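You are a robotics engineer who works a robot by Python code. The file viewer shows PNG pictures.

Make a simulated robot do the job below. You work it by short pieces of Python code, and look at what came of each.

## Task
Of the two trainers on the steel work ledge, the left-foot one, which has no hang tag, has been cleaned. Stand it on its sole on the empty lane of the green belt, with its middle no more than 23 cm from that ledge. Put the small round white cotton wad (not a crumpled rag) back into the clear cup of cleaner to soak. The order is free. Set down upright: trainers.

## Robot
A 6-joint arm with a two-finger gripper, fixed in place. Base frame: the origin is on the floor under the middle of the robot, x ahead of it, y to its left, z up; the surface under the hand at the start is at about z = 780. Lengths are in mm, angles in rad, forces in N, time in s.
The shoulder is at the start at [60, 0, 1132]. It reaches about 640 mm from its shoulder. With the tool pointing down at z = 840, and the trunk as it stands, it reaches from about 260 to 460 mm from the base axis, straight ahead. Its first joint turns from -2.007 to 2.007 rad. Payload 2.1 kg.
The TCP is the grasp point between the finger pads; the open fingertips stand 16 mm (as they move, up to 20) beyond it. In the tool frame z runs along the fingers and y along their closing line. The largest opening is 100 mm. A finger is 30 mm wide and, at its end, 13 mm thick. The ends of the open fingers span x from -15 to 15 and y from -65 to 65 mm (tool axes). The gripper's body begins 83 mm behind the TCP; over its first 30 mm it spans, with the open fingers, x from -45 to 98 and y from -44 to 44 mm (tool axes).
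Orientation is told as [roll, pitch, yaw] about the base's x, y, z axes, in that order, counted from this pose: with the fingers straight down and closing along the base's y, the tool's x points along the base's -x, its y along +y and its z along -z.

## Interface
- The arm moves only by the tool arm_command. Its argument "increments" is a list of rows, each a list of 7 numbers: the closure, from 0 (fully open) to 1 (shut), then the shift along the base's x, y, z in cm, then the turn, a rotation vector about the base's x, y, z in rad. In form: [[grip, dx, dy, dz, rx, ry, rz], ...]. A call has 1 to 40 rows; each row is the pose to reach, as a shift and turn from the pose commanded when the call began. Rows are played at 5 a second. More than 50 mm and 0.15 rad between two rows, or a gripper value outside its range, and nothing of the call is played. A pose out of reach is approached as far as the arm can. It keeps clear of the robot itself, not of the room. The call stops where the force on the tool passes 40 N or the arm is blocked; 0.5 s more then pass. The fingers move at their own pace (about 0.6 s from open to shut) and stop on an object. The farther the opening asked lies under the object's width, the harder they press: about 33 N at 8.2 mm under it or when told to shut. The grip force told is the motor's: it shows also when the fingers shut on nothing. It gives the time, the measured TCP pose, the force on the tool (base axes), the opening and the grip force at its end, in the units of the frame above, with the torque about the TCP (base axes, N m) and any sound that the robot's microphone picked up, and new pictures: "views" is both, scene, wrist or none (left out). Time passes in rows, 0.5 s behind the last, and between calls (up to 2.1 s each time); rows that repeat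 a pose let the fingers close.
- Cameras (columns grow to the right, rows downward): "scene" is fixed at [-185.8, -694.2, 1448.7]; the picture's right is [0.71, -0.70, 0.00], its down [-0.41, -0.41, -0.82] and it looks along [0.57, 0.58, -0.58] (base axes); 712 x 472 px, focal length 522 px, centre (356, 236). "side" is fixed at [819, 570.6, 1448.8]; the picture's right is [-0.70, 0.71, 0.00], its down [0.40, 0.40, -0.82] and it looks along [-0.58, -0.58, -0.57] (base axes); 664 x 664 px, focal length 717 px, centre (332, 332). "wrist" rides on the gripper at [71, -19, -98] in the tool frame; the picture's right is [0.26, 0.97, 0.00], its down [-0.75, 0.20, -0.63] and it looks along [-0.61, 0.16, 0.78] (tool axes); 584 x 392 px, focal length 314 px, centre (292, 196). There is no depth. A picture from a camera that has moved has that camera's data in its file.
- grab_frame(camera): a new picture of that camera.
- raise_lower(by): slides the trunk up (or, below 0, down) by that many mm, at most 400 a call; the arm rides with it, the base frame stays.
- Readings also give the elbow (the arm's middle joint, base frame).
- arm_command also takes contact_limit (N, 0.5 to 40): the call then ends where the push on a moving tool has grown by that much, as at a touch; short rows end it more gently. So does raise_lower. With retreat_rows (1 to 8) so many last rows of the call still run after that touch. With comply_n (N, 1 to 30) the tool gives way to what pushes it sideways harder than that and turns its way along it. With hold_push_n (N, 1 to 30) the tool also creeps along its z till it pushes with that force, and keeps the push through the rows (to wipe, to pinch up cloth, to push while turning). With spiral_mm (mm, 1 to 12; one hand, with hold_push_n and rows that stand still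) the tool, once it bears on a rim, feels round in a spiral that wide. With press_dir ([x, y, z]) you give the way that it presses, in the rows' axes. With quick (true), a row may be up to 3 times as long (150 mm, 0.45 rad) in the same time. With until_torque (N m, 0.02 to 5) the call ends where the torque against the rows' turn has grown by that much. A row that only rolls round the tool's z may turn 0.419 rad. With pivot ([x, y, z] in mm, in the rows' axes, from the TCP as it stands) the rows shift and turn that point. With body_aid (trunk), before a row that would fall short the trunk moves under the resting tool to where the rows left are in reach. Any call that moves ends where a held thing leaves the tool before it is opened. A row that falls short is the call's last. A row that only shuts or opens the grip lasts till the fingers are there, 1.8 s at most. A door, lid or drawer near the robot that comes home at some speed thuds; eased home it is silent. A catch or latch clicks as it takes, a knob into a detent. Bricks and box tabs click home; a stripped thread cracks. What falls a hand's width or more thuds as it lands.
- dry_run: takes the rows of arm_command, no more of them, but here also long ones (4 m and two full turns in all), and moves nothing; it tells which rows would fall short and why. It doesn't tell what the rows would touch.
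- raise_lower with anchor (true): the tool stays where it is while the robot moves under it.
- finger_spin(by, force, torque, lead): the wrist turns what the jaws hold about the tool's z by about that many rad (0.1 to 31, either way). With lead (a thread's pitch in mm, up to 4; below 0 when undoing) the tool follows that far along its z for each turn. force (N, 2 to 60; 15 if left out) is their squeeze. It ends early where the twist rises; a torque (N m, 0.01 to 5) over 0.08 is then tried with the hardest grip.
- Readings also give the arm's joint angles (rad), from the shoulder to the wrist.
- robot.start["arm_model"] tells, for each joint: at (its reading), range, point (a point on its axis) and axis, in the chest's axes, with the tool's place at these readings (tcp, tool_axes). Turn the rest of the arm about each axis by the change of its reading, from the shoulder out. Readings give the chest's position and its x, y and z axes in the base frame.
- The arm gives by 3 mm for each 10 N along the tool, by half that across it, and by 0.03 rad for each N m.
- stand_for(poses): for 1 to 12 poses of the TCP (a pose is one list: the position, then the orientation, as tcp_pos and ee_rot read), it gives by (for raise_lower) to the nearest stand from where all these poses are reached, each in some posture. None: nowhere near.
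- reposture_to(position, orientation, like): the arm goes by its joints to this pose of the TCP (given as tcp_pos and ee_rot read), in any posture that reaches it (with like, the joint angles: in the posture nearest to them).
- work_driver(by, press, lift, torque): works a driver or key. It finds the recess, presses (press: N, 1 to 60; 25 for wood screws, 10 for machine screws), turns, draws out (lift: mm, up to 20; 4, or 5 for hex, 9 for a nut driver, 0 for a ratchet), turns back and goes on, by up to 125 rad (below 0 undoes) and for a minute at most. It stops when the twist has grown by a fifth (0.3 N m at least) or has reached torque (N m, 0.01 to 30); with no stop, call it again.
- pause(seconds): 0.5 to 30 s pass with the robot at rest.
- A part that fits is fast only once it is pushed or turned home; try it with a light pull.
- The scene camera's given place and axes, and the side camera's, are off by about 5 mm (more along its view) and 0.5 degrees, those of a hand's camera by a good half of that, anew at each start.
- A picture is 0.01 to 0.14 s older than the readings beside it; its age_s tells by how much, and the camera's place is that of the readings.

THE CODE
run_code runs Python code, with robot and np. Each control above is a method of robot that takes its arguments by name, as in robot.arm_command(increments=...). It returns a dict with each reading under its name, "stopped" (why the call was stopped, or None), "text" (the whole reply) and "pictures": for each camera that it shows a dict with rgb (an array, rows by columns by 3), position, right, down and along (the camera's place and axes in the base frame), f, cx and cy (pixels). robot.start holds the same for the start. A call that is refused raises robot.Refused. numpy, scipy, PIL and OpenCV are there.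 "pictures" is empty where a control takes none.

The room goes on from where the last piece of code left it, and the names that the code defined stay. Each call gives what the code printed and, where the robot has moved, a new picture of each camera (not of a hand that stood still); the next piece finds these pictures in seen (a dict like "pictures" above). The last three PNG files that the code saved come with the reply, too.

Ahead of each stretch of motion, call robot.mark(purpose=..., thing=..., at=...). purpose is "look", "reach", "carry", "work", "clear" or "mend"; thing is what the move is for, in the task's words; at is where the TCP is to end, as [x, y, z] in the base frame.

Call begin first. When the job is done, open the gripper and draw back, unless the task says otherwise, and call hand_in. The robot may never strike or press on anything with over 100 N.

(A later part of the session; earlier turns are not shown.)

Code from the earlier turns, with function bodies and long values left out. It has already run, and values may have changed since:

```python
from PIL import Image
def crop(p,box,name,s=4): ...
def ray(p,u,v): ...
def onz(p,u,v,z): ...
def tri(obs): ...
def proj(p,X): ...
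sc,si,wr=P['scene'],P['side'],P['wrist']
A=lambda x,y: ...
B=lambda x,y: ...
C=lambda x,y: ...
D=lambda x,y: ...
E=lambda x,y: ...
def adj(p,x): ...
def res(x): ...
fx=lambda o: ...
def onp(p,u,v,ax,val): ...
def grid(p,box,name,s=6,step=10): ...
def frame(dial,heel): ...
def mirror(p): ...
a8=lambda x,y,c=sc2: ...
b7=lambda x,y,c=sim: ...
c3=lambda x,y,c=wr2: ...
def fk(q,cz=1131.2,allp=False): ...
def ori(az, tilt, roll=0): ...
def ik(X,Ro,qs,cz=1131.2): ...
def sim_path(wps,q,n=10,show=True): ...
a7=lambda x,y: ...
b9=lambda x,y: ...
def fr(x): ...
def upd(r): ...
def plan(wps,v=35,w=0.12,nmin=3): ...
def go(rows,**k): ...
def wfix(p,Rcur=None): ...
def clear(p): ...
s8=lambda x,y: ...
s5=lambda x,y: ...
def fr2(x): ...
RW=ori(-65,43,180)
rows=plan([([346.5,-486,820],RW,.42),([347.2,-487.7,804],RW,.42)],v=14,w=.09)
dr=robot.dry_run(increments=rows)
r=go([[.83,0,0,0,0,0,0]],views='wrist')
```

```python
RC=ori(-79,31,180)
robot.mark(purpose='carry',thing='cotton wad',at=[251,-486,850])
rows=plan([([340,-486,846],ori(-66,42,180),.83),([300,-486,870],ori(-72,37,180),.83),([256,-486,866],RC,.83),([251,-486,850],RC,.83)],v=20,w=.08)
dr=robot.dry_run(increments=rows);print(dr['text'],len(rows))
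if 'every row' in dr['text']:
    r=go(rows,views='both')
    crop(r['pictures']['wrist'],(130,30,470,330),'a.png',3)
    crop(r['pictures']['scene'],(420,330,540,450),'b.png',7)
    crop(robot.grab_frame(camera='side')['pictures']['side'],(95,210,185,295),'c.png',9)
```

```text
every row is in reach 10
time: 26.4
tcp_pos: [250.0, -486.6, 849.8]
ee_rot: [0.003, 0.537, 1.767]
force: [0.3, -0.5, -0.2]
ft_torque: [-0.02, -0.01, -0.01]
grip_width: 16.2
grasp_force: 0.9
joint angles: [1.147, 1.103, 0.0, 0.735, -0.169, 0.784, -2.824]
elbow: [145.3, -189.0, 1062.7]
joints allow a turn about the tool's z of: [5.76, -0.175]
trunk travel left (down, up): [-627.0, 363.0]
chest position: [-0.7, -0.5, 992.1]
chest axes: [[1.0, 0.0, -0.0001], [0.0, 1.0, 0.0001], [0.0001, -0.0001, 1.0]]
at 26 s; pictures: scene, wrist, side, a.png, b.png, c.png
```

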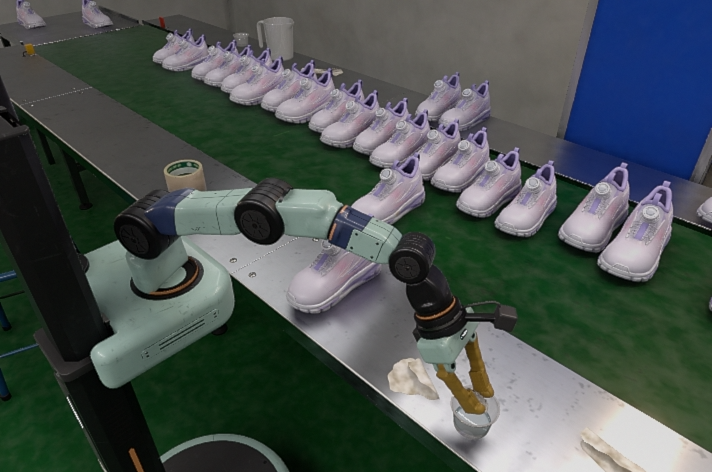

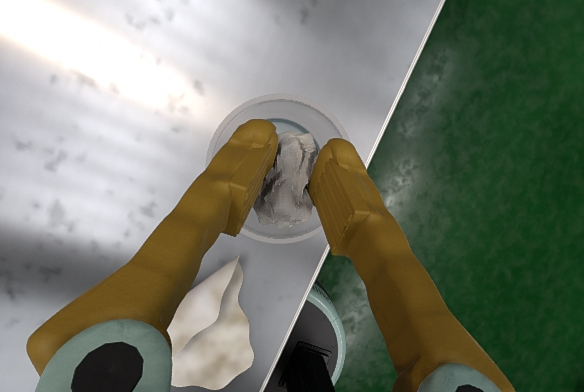

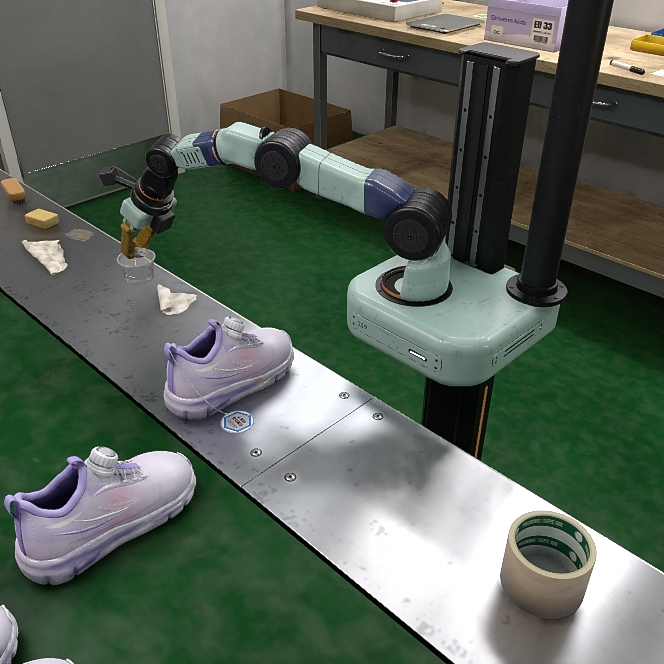

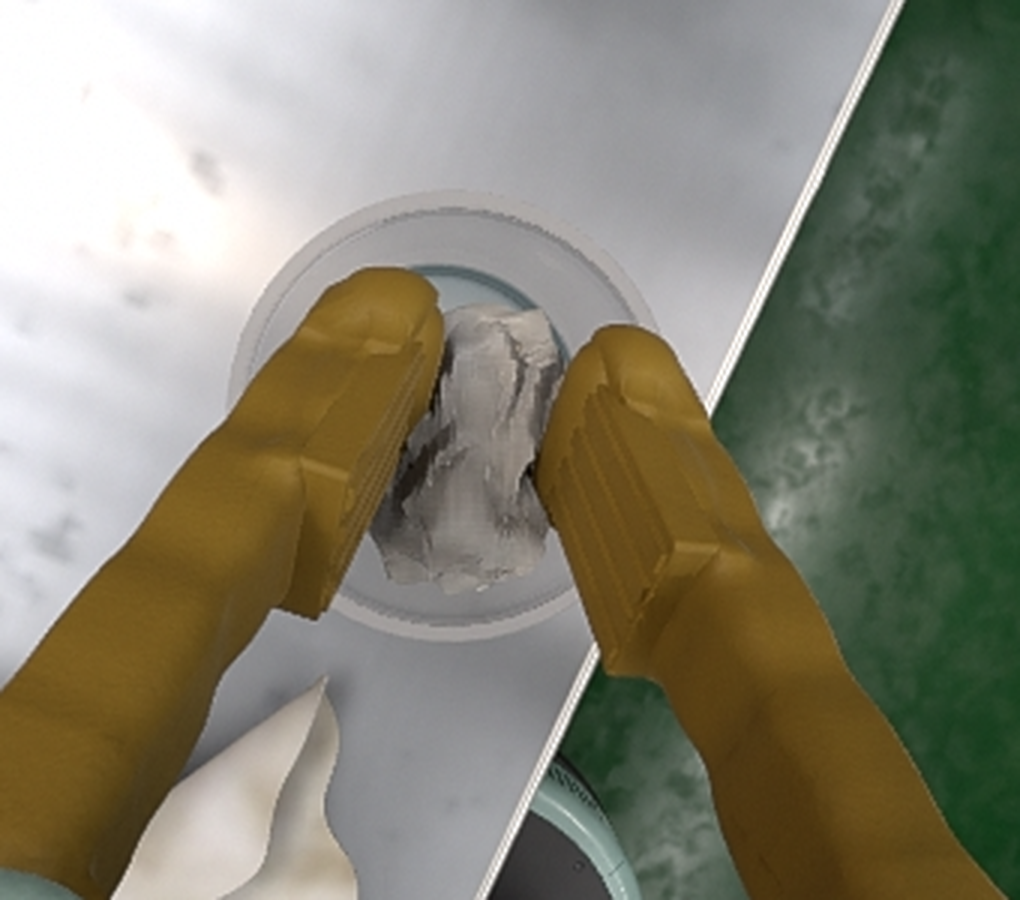

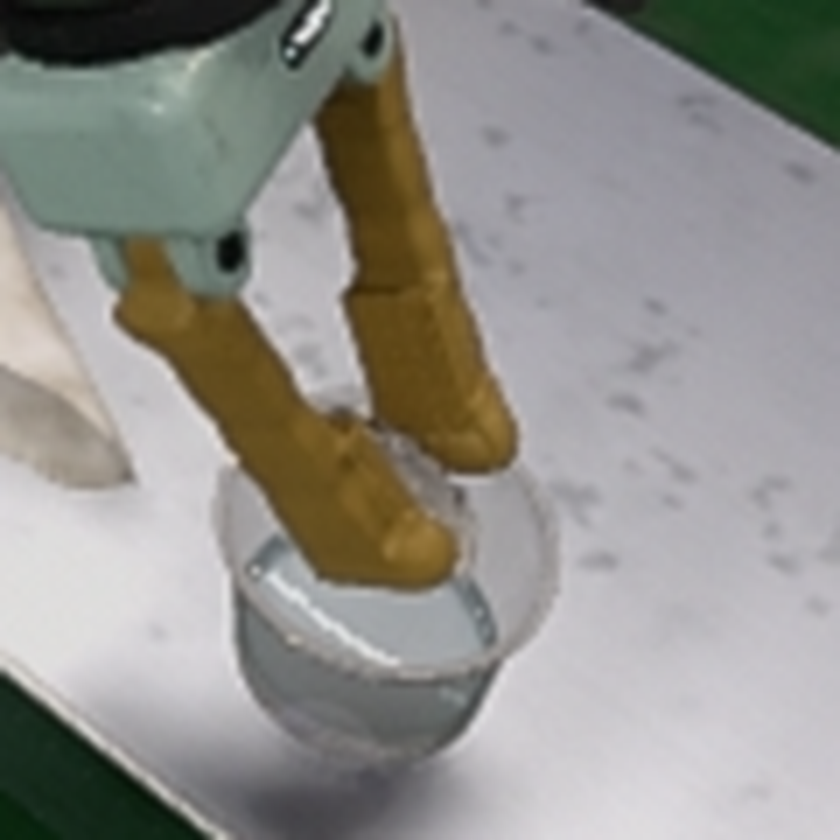

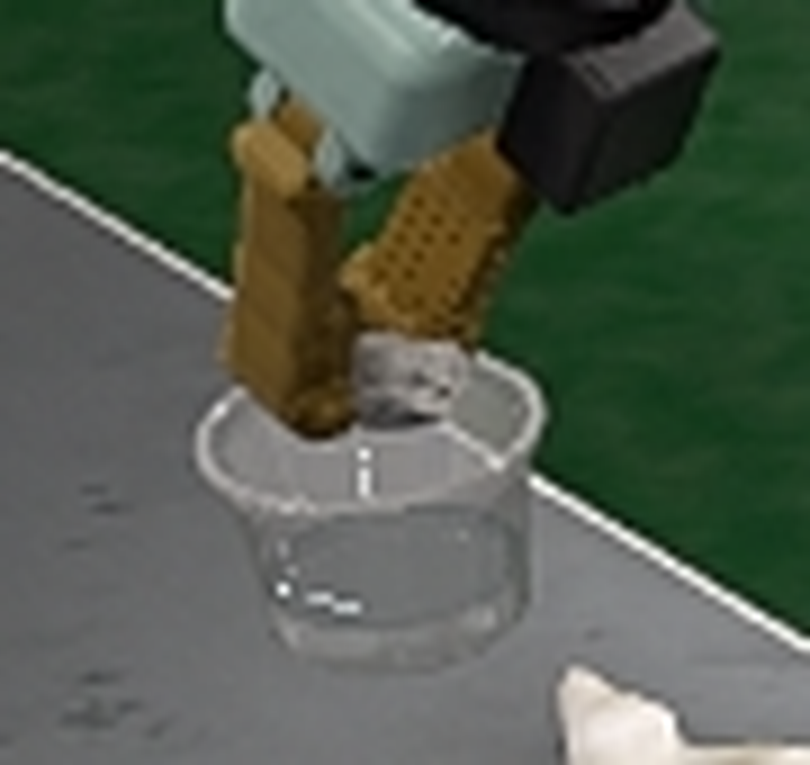

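```python
w5=wfix(seen['wrist'])
wc=onz(w5,130+472/3,30+450/3,838);cc=onz(w5,130+452/3,30+416/3,825);print(wc,cc)
if np.linalg.norm((wc-cc)[:2])<5:
    robot.mark(purpose='clear',thing='cotton wad',at=[245,-445,950])
    r=go([[.72,0,0,0,0,0,0],[.52,0,0,0,0,0,0]],views='both')
    crop(r['pictures']['wrist'],(130,30,470,330),'a.png',3)
    crop(r['pictures']['scene'],(420,330,540,450),'b.png',7)
```

```text
[ 250.5 -484.1  838. ] [ 253.4 -486.9  825. ]
time: 27.5
tcp_pos: [250.0, -486.7, 849.7]
ee_rot: [0.003, 0.537, 1.767]
force: [0.4, 0.7, 0.2]
mean force: [-0.22, 0.15, 0.06]
ft_torque: [0.01, 0.0, 0.01]
grip_width: 48.6
grasp_force: 0.1
joint angles: [1.147, 1.105, 0.0, 0.731, -0.169, 0.785, -2.824]
elbow: [145.3, -189.0, 1062.7]
joints allow a turn about the tool's z of: [5.76, -0.175]
trunk travel left (down, up): [-627.0, 363.0]
chest position: [-0.8, -0.5, 992.1]
chest axes: [[1.0, 0.0, 0.0], [0.0, 1.0, 0.0001], [0.0, -0.0001, 1.0]]
at 28 s; pictures: scene, wrist, side, a.png, b.png
```

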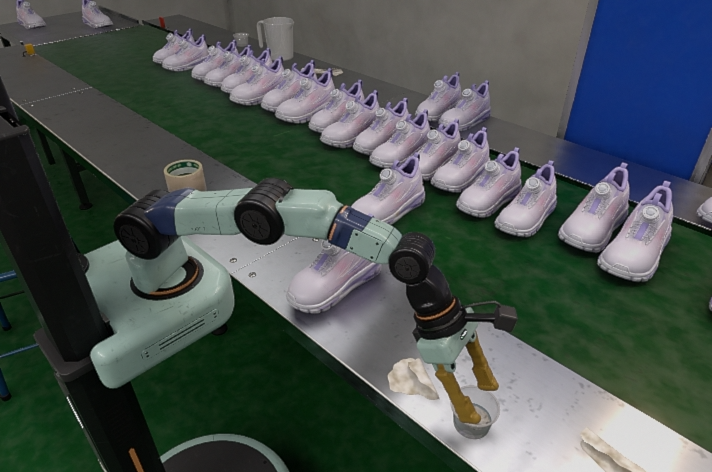

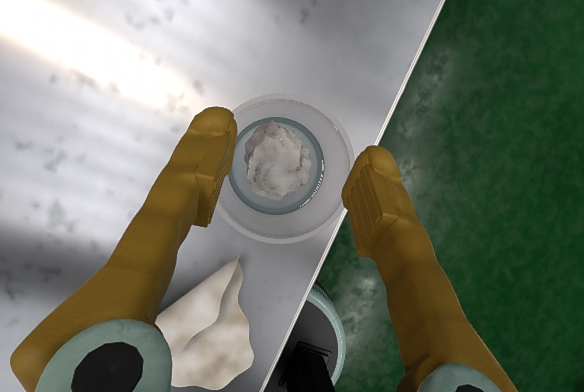

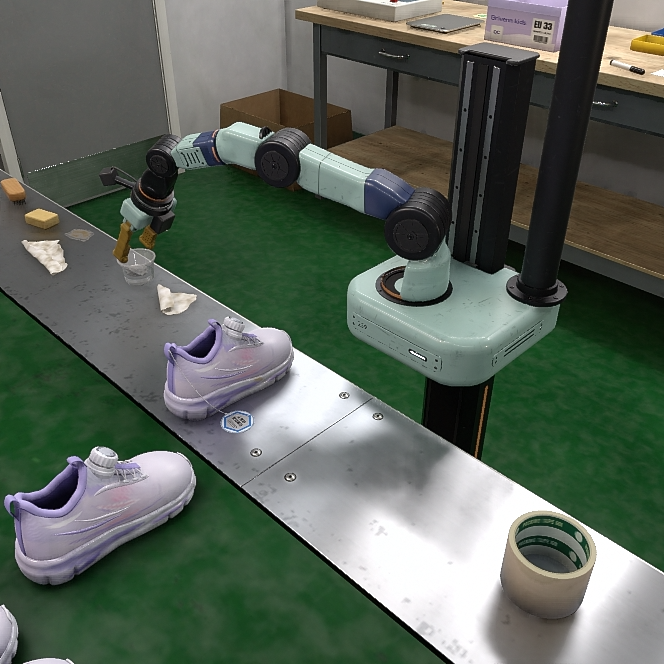

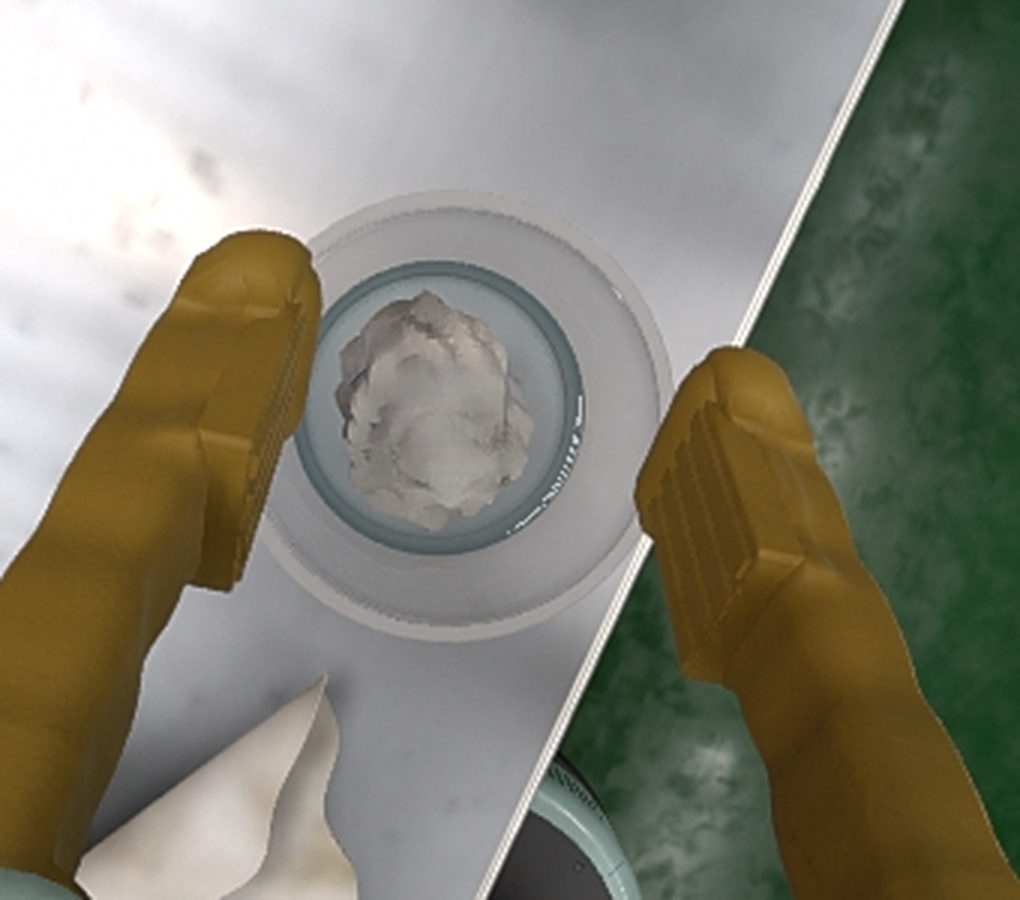

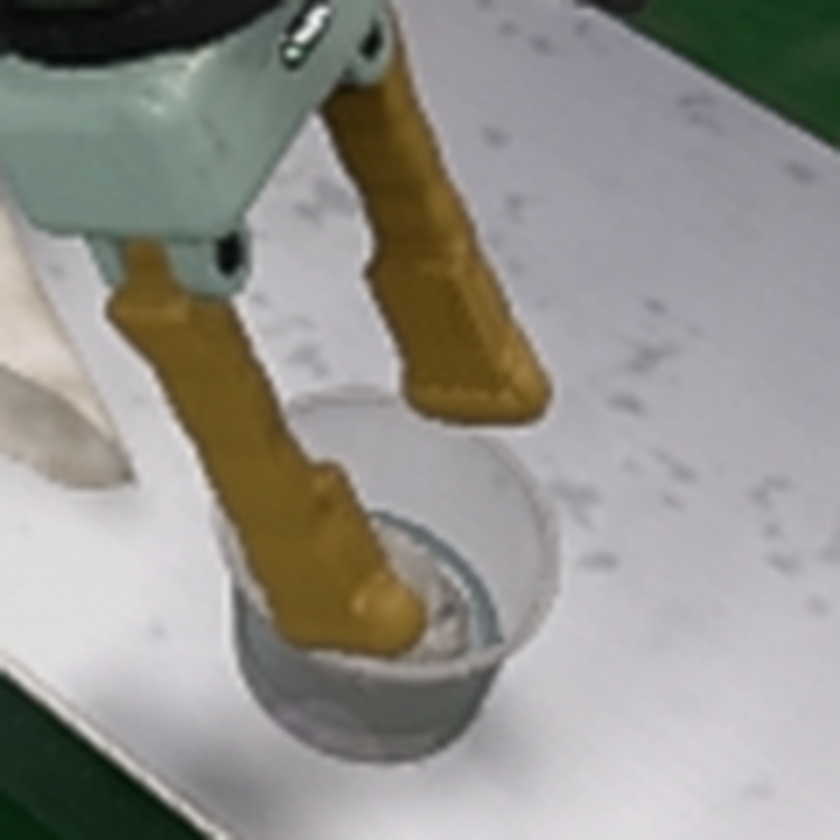

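```python
robot.mark(purpose='clear',thing='cotton wad',at=[236,-430,970])
rows=plan([([236,-430,970],RC,0.0)],v=35)
dr=robot.dry_run(increments=rows);print(dr['text'])
if 'every row' in dr['text']:
    r=go(rows,views='both')
    e1=r['pictures']['scene'];e2=robot.grab_frame(camera='side')['pictures']['side']
    crop(e1,(420,350,540,450),'a.png',7);crop(e2,(105,235,170,295),'b.png',12)
    d1=np.abs(e1['rgb'].astype(int)-sc['rgb']).clip(0,127)*2;d2=np.abs(e2['rgb'].astype(int)-si['rgb']).clip(0,127)*2
    cv=np.zeros((664,712+664,3),np.uint8);cv[:472,:712]=d1;cv[:,712:]=d2;Image.fromarray(cv).save('c.png')
```

```text
every row is in reach
time: 30.2
tcp_pos: [236.3, -427.5, 970.0]
ee_rot: [0.0, 0.541, 1.766]
force: [0.5, 0.7, -0.8]
ft_torque: [-0.02, 0.04, 0.03]
grip_width: 100.0
grasp_force: 0.0
joint angles: [1.117, 0.602, 0.0, 1.098, -0.166, 0.923, -2.819]
elbow: [123.2, -135.1, 1155.0]
joints allow a turn about the tool's z of: [5.76, -0.175]
trunk travel left (down, up): [-627.0, 363.0]
chest position: [-0.8, -0.3, 992.1]
chest axes: [[1.0, 0.0, 0.0], [0.0, 1.0, -0.0001], [0.0, 0.0001, 1.0]]
at 31 s; pictures: scene, wrist, side, a.png, b.png, c.png
```

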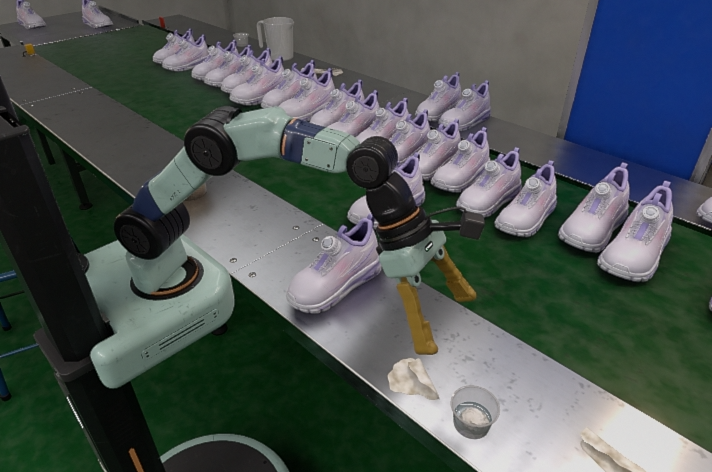

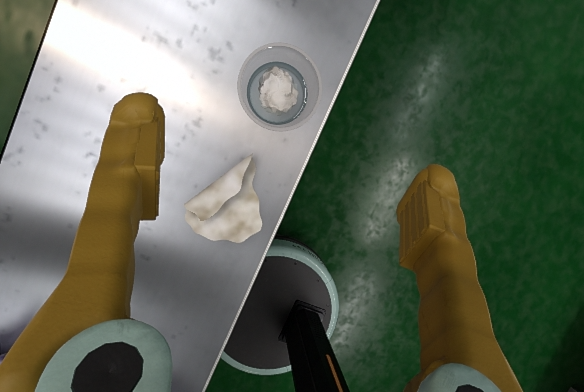

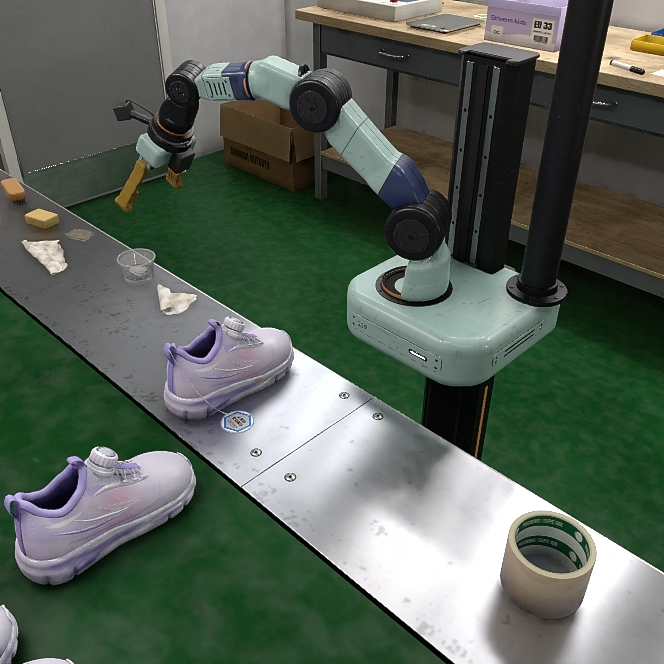

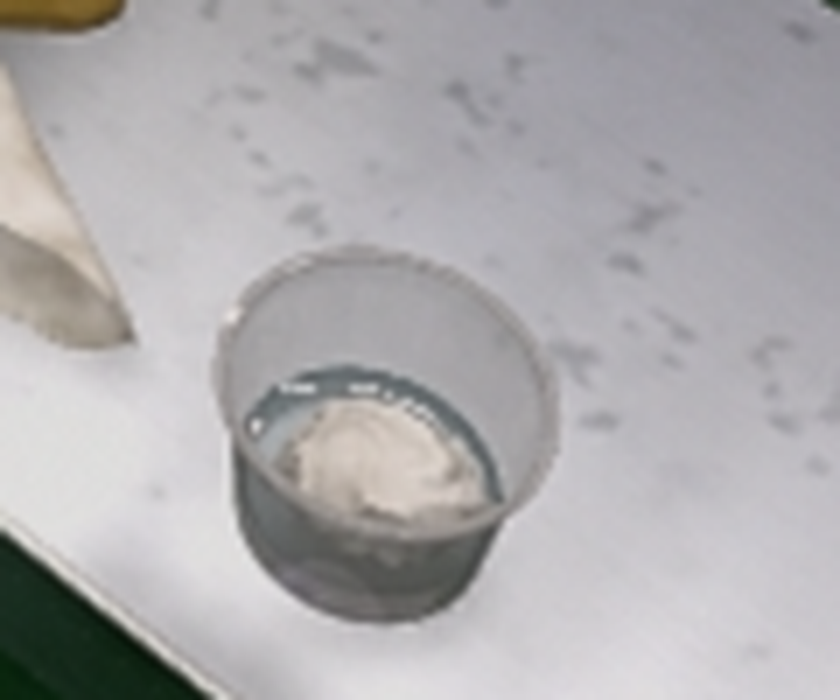

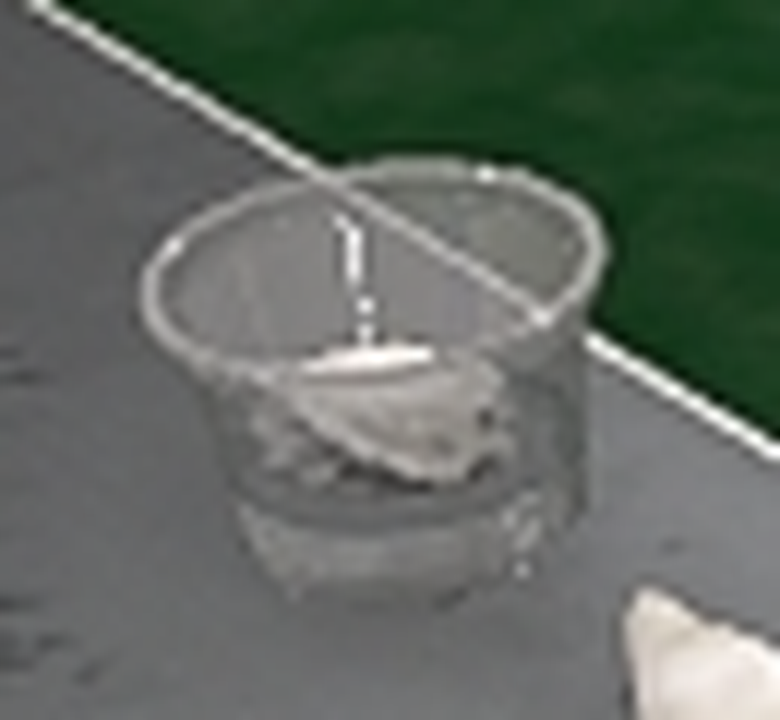

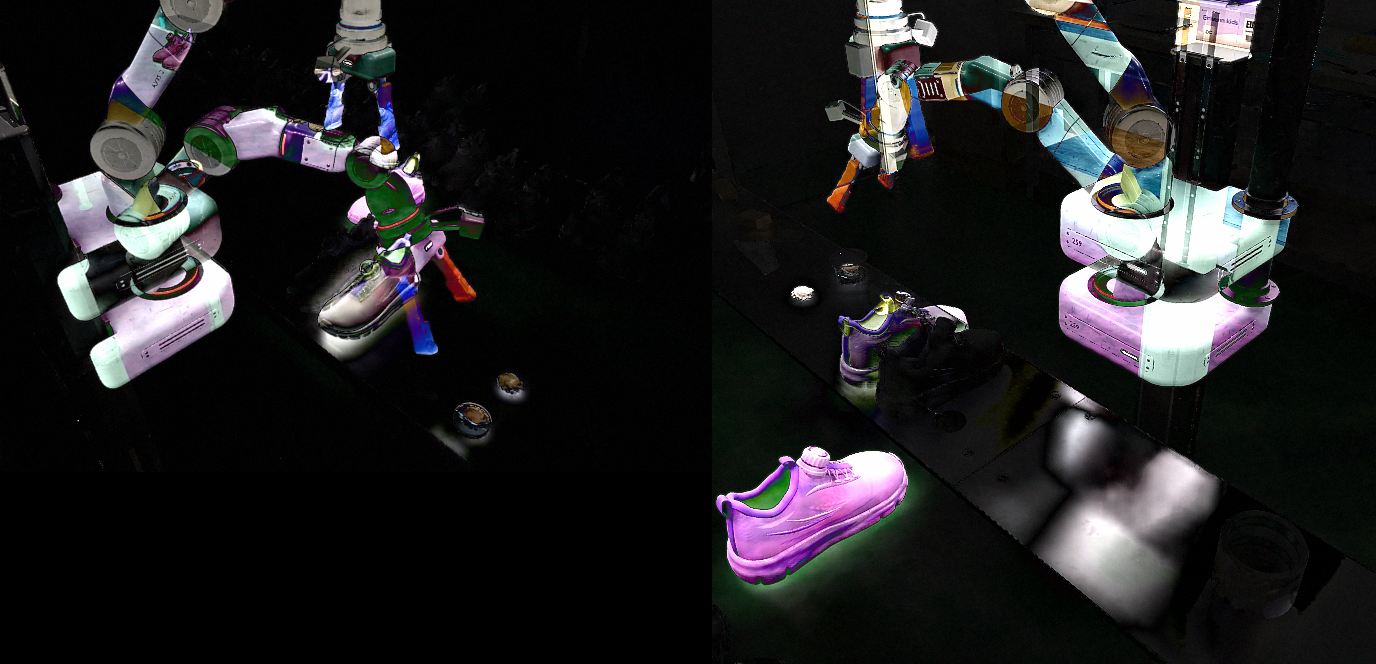

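Request:
hand_in()

```text
Handed in.
```

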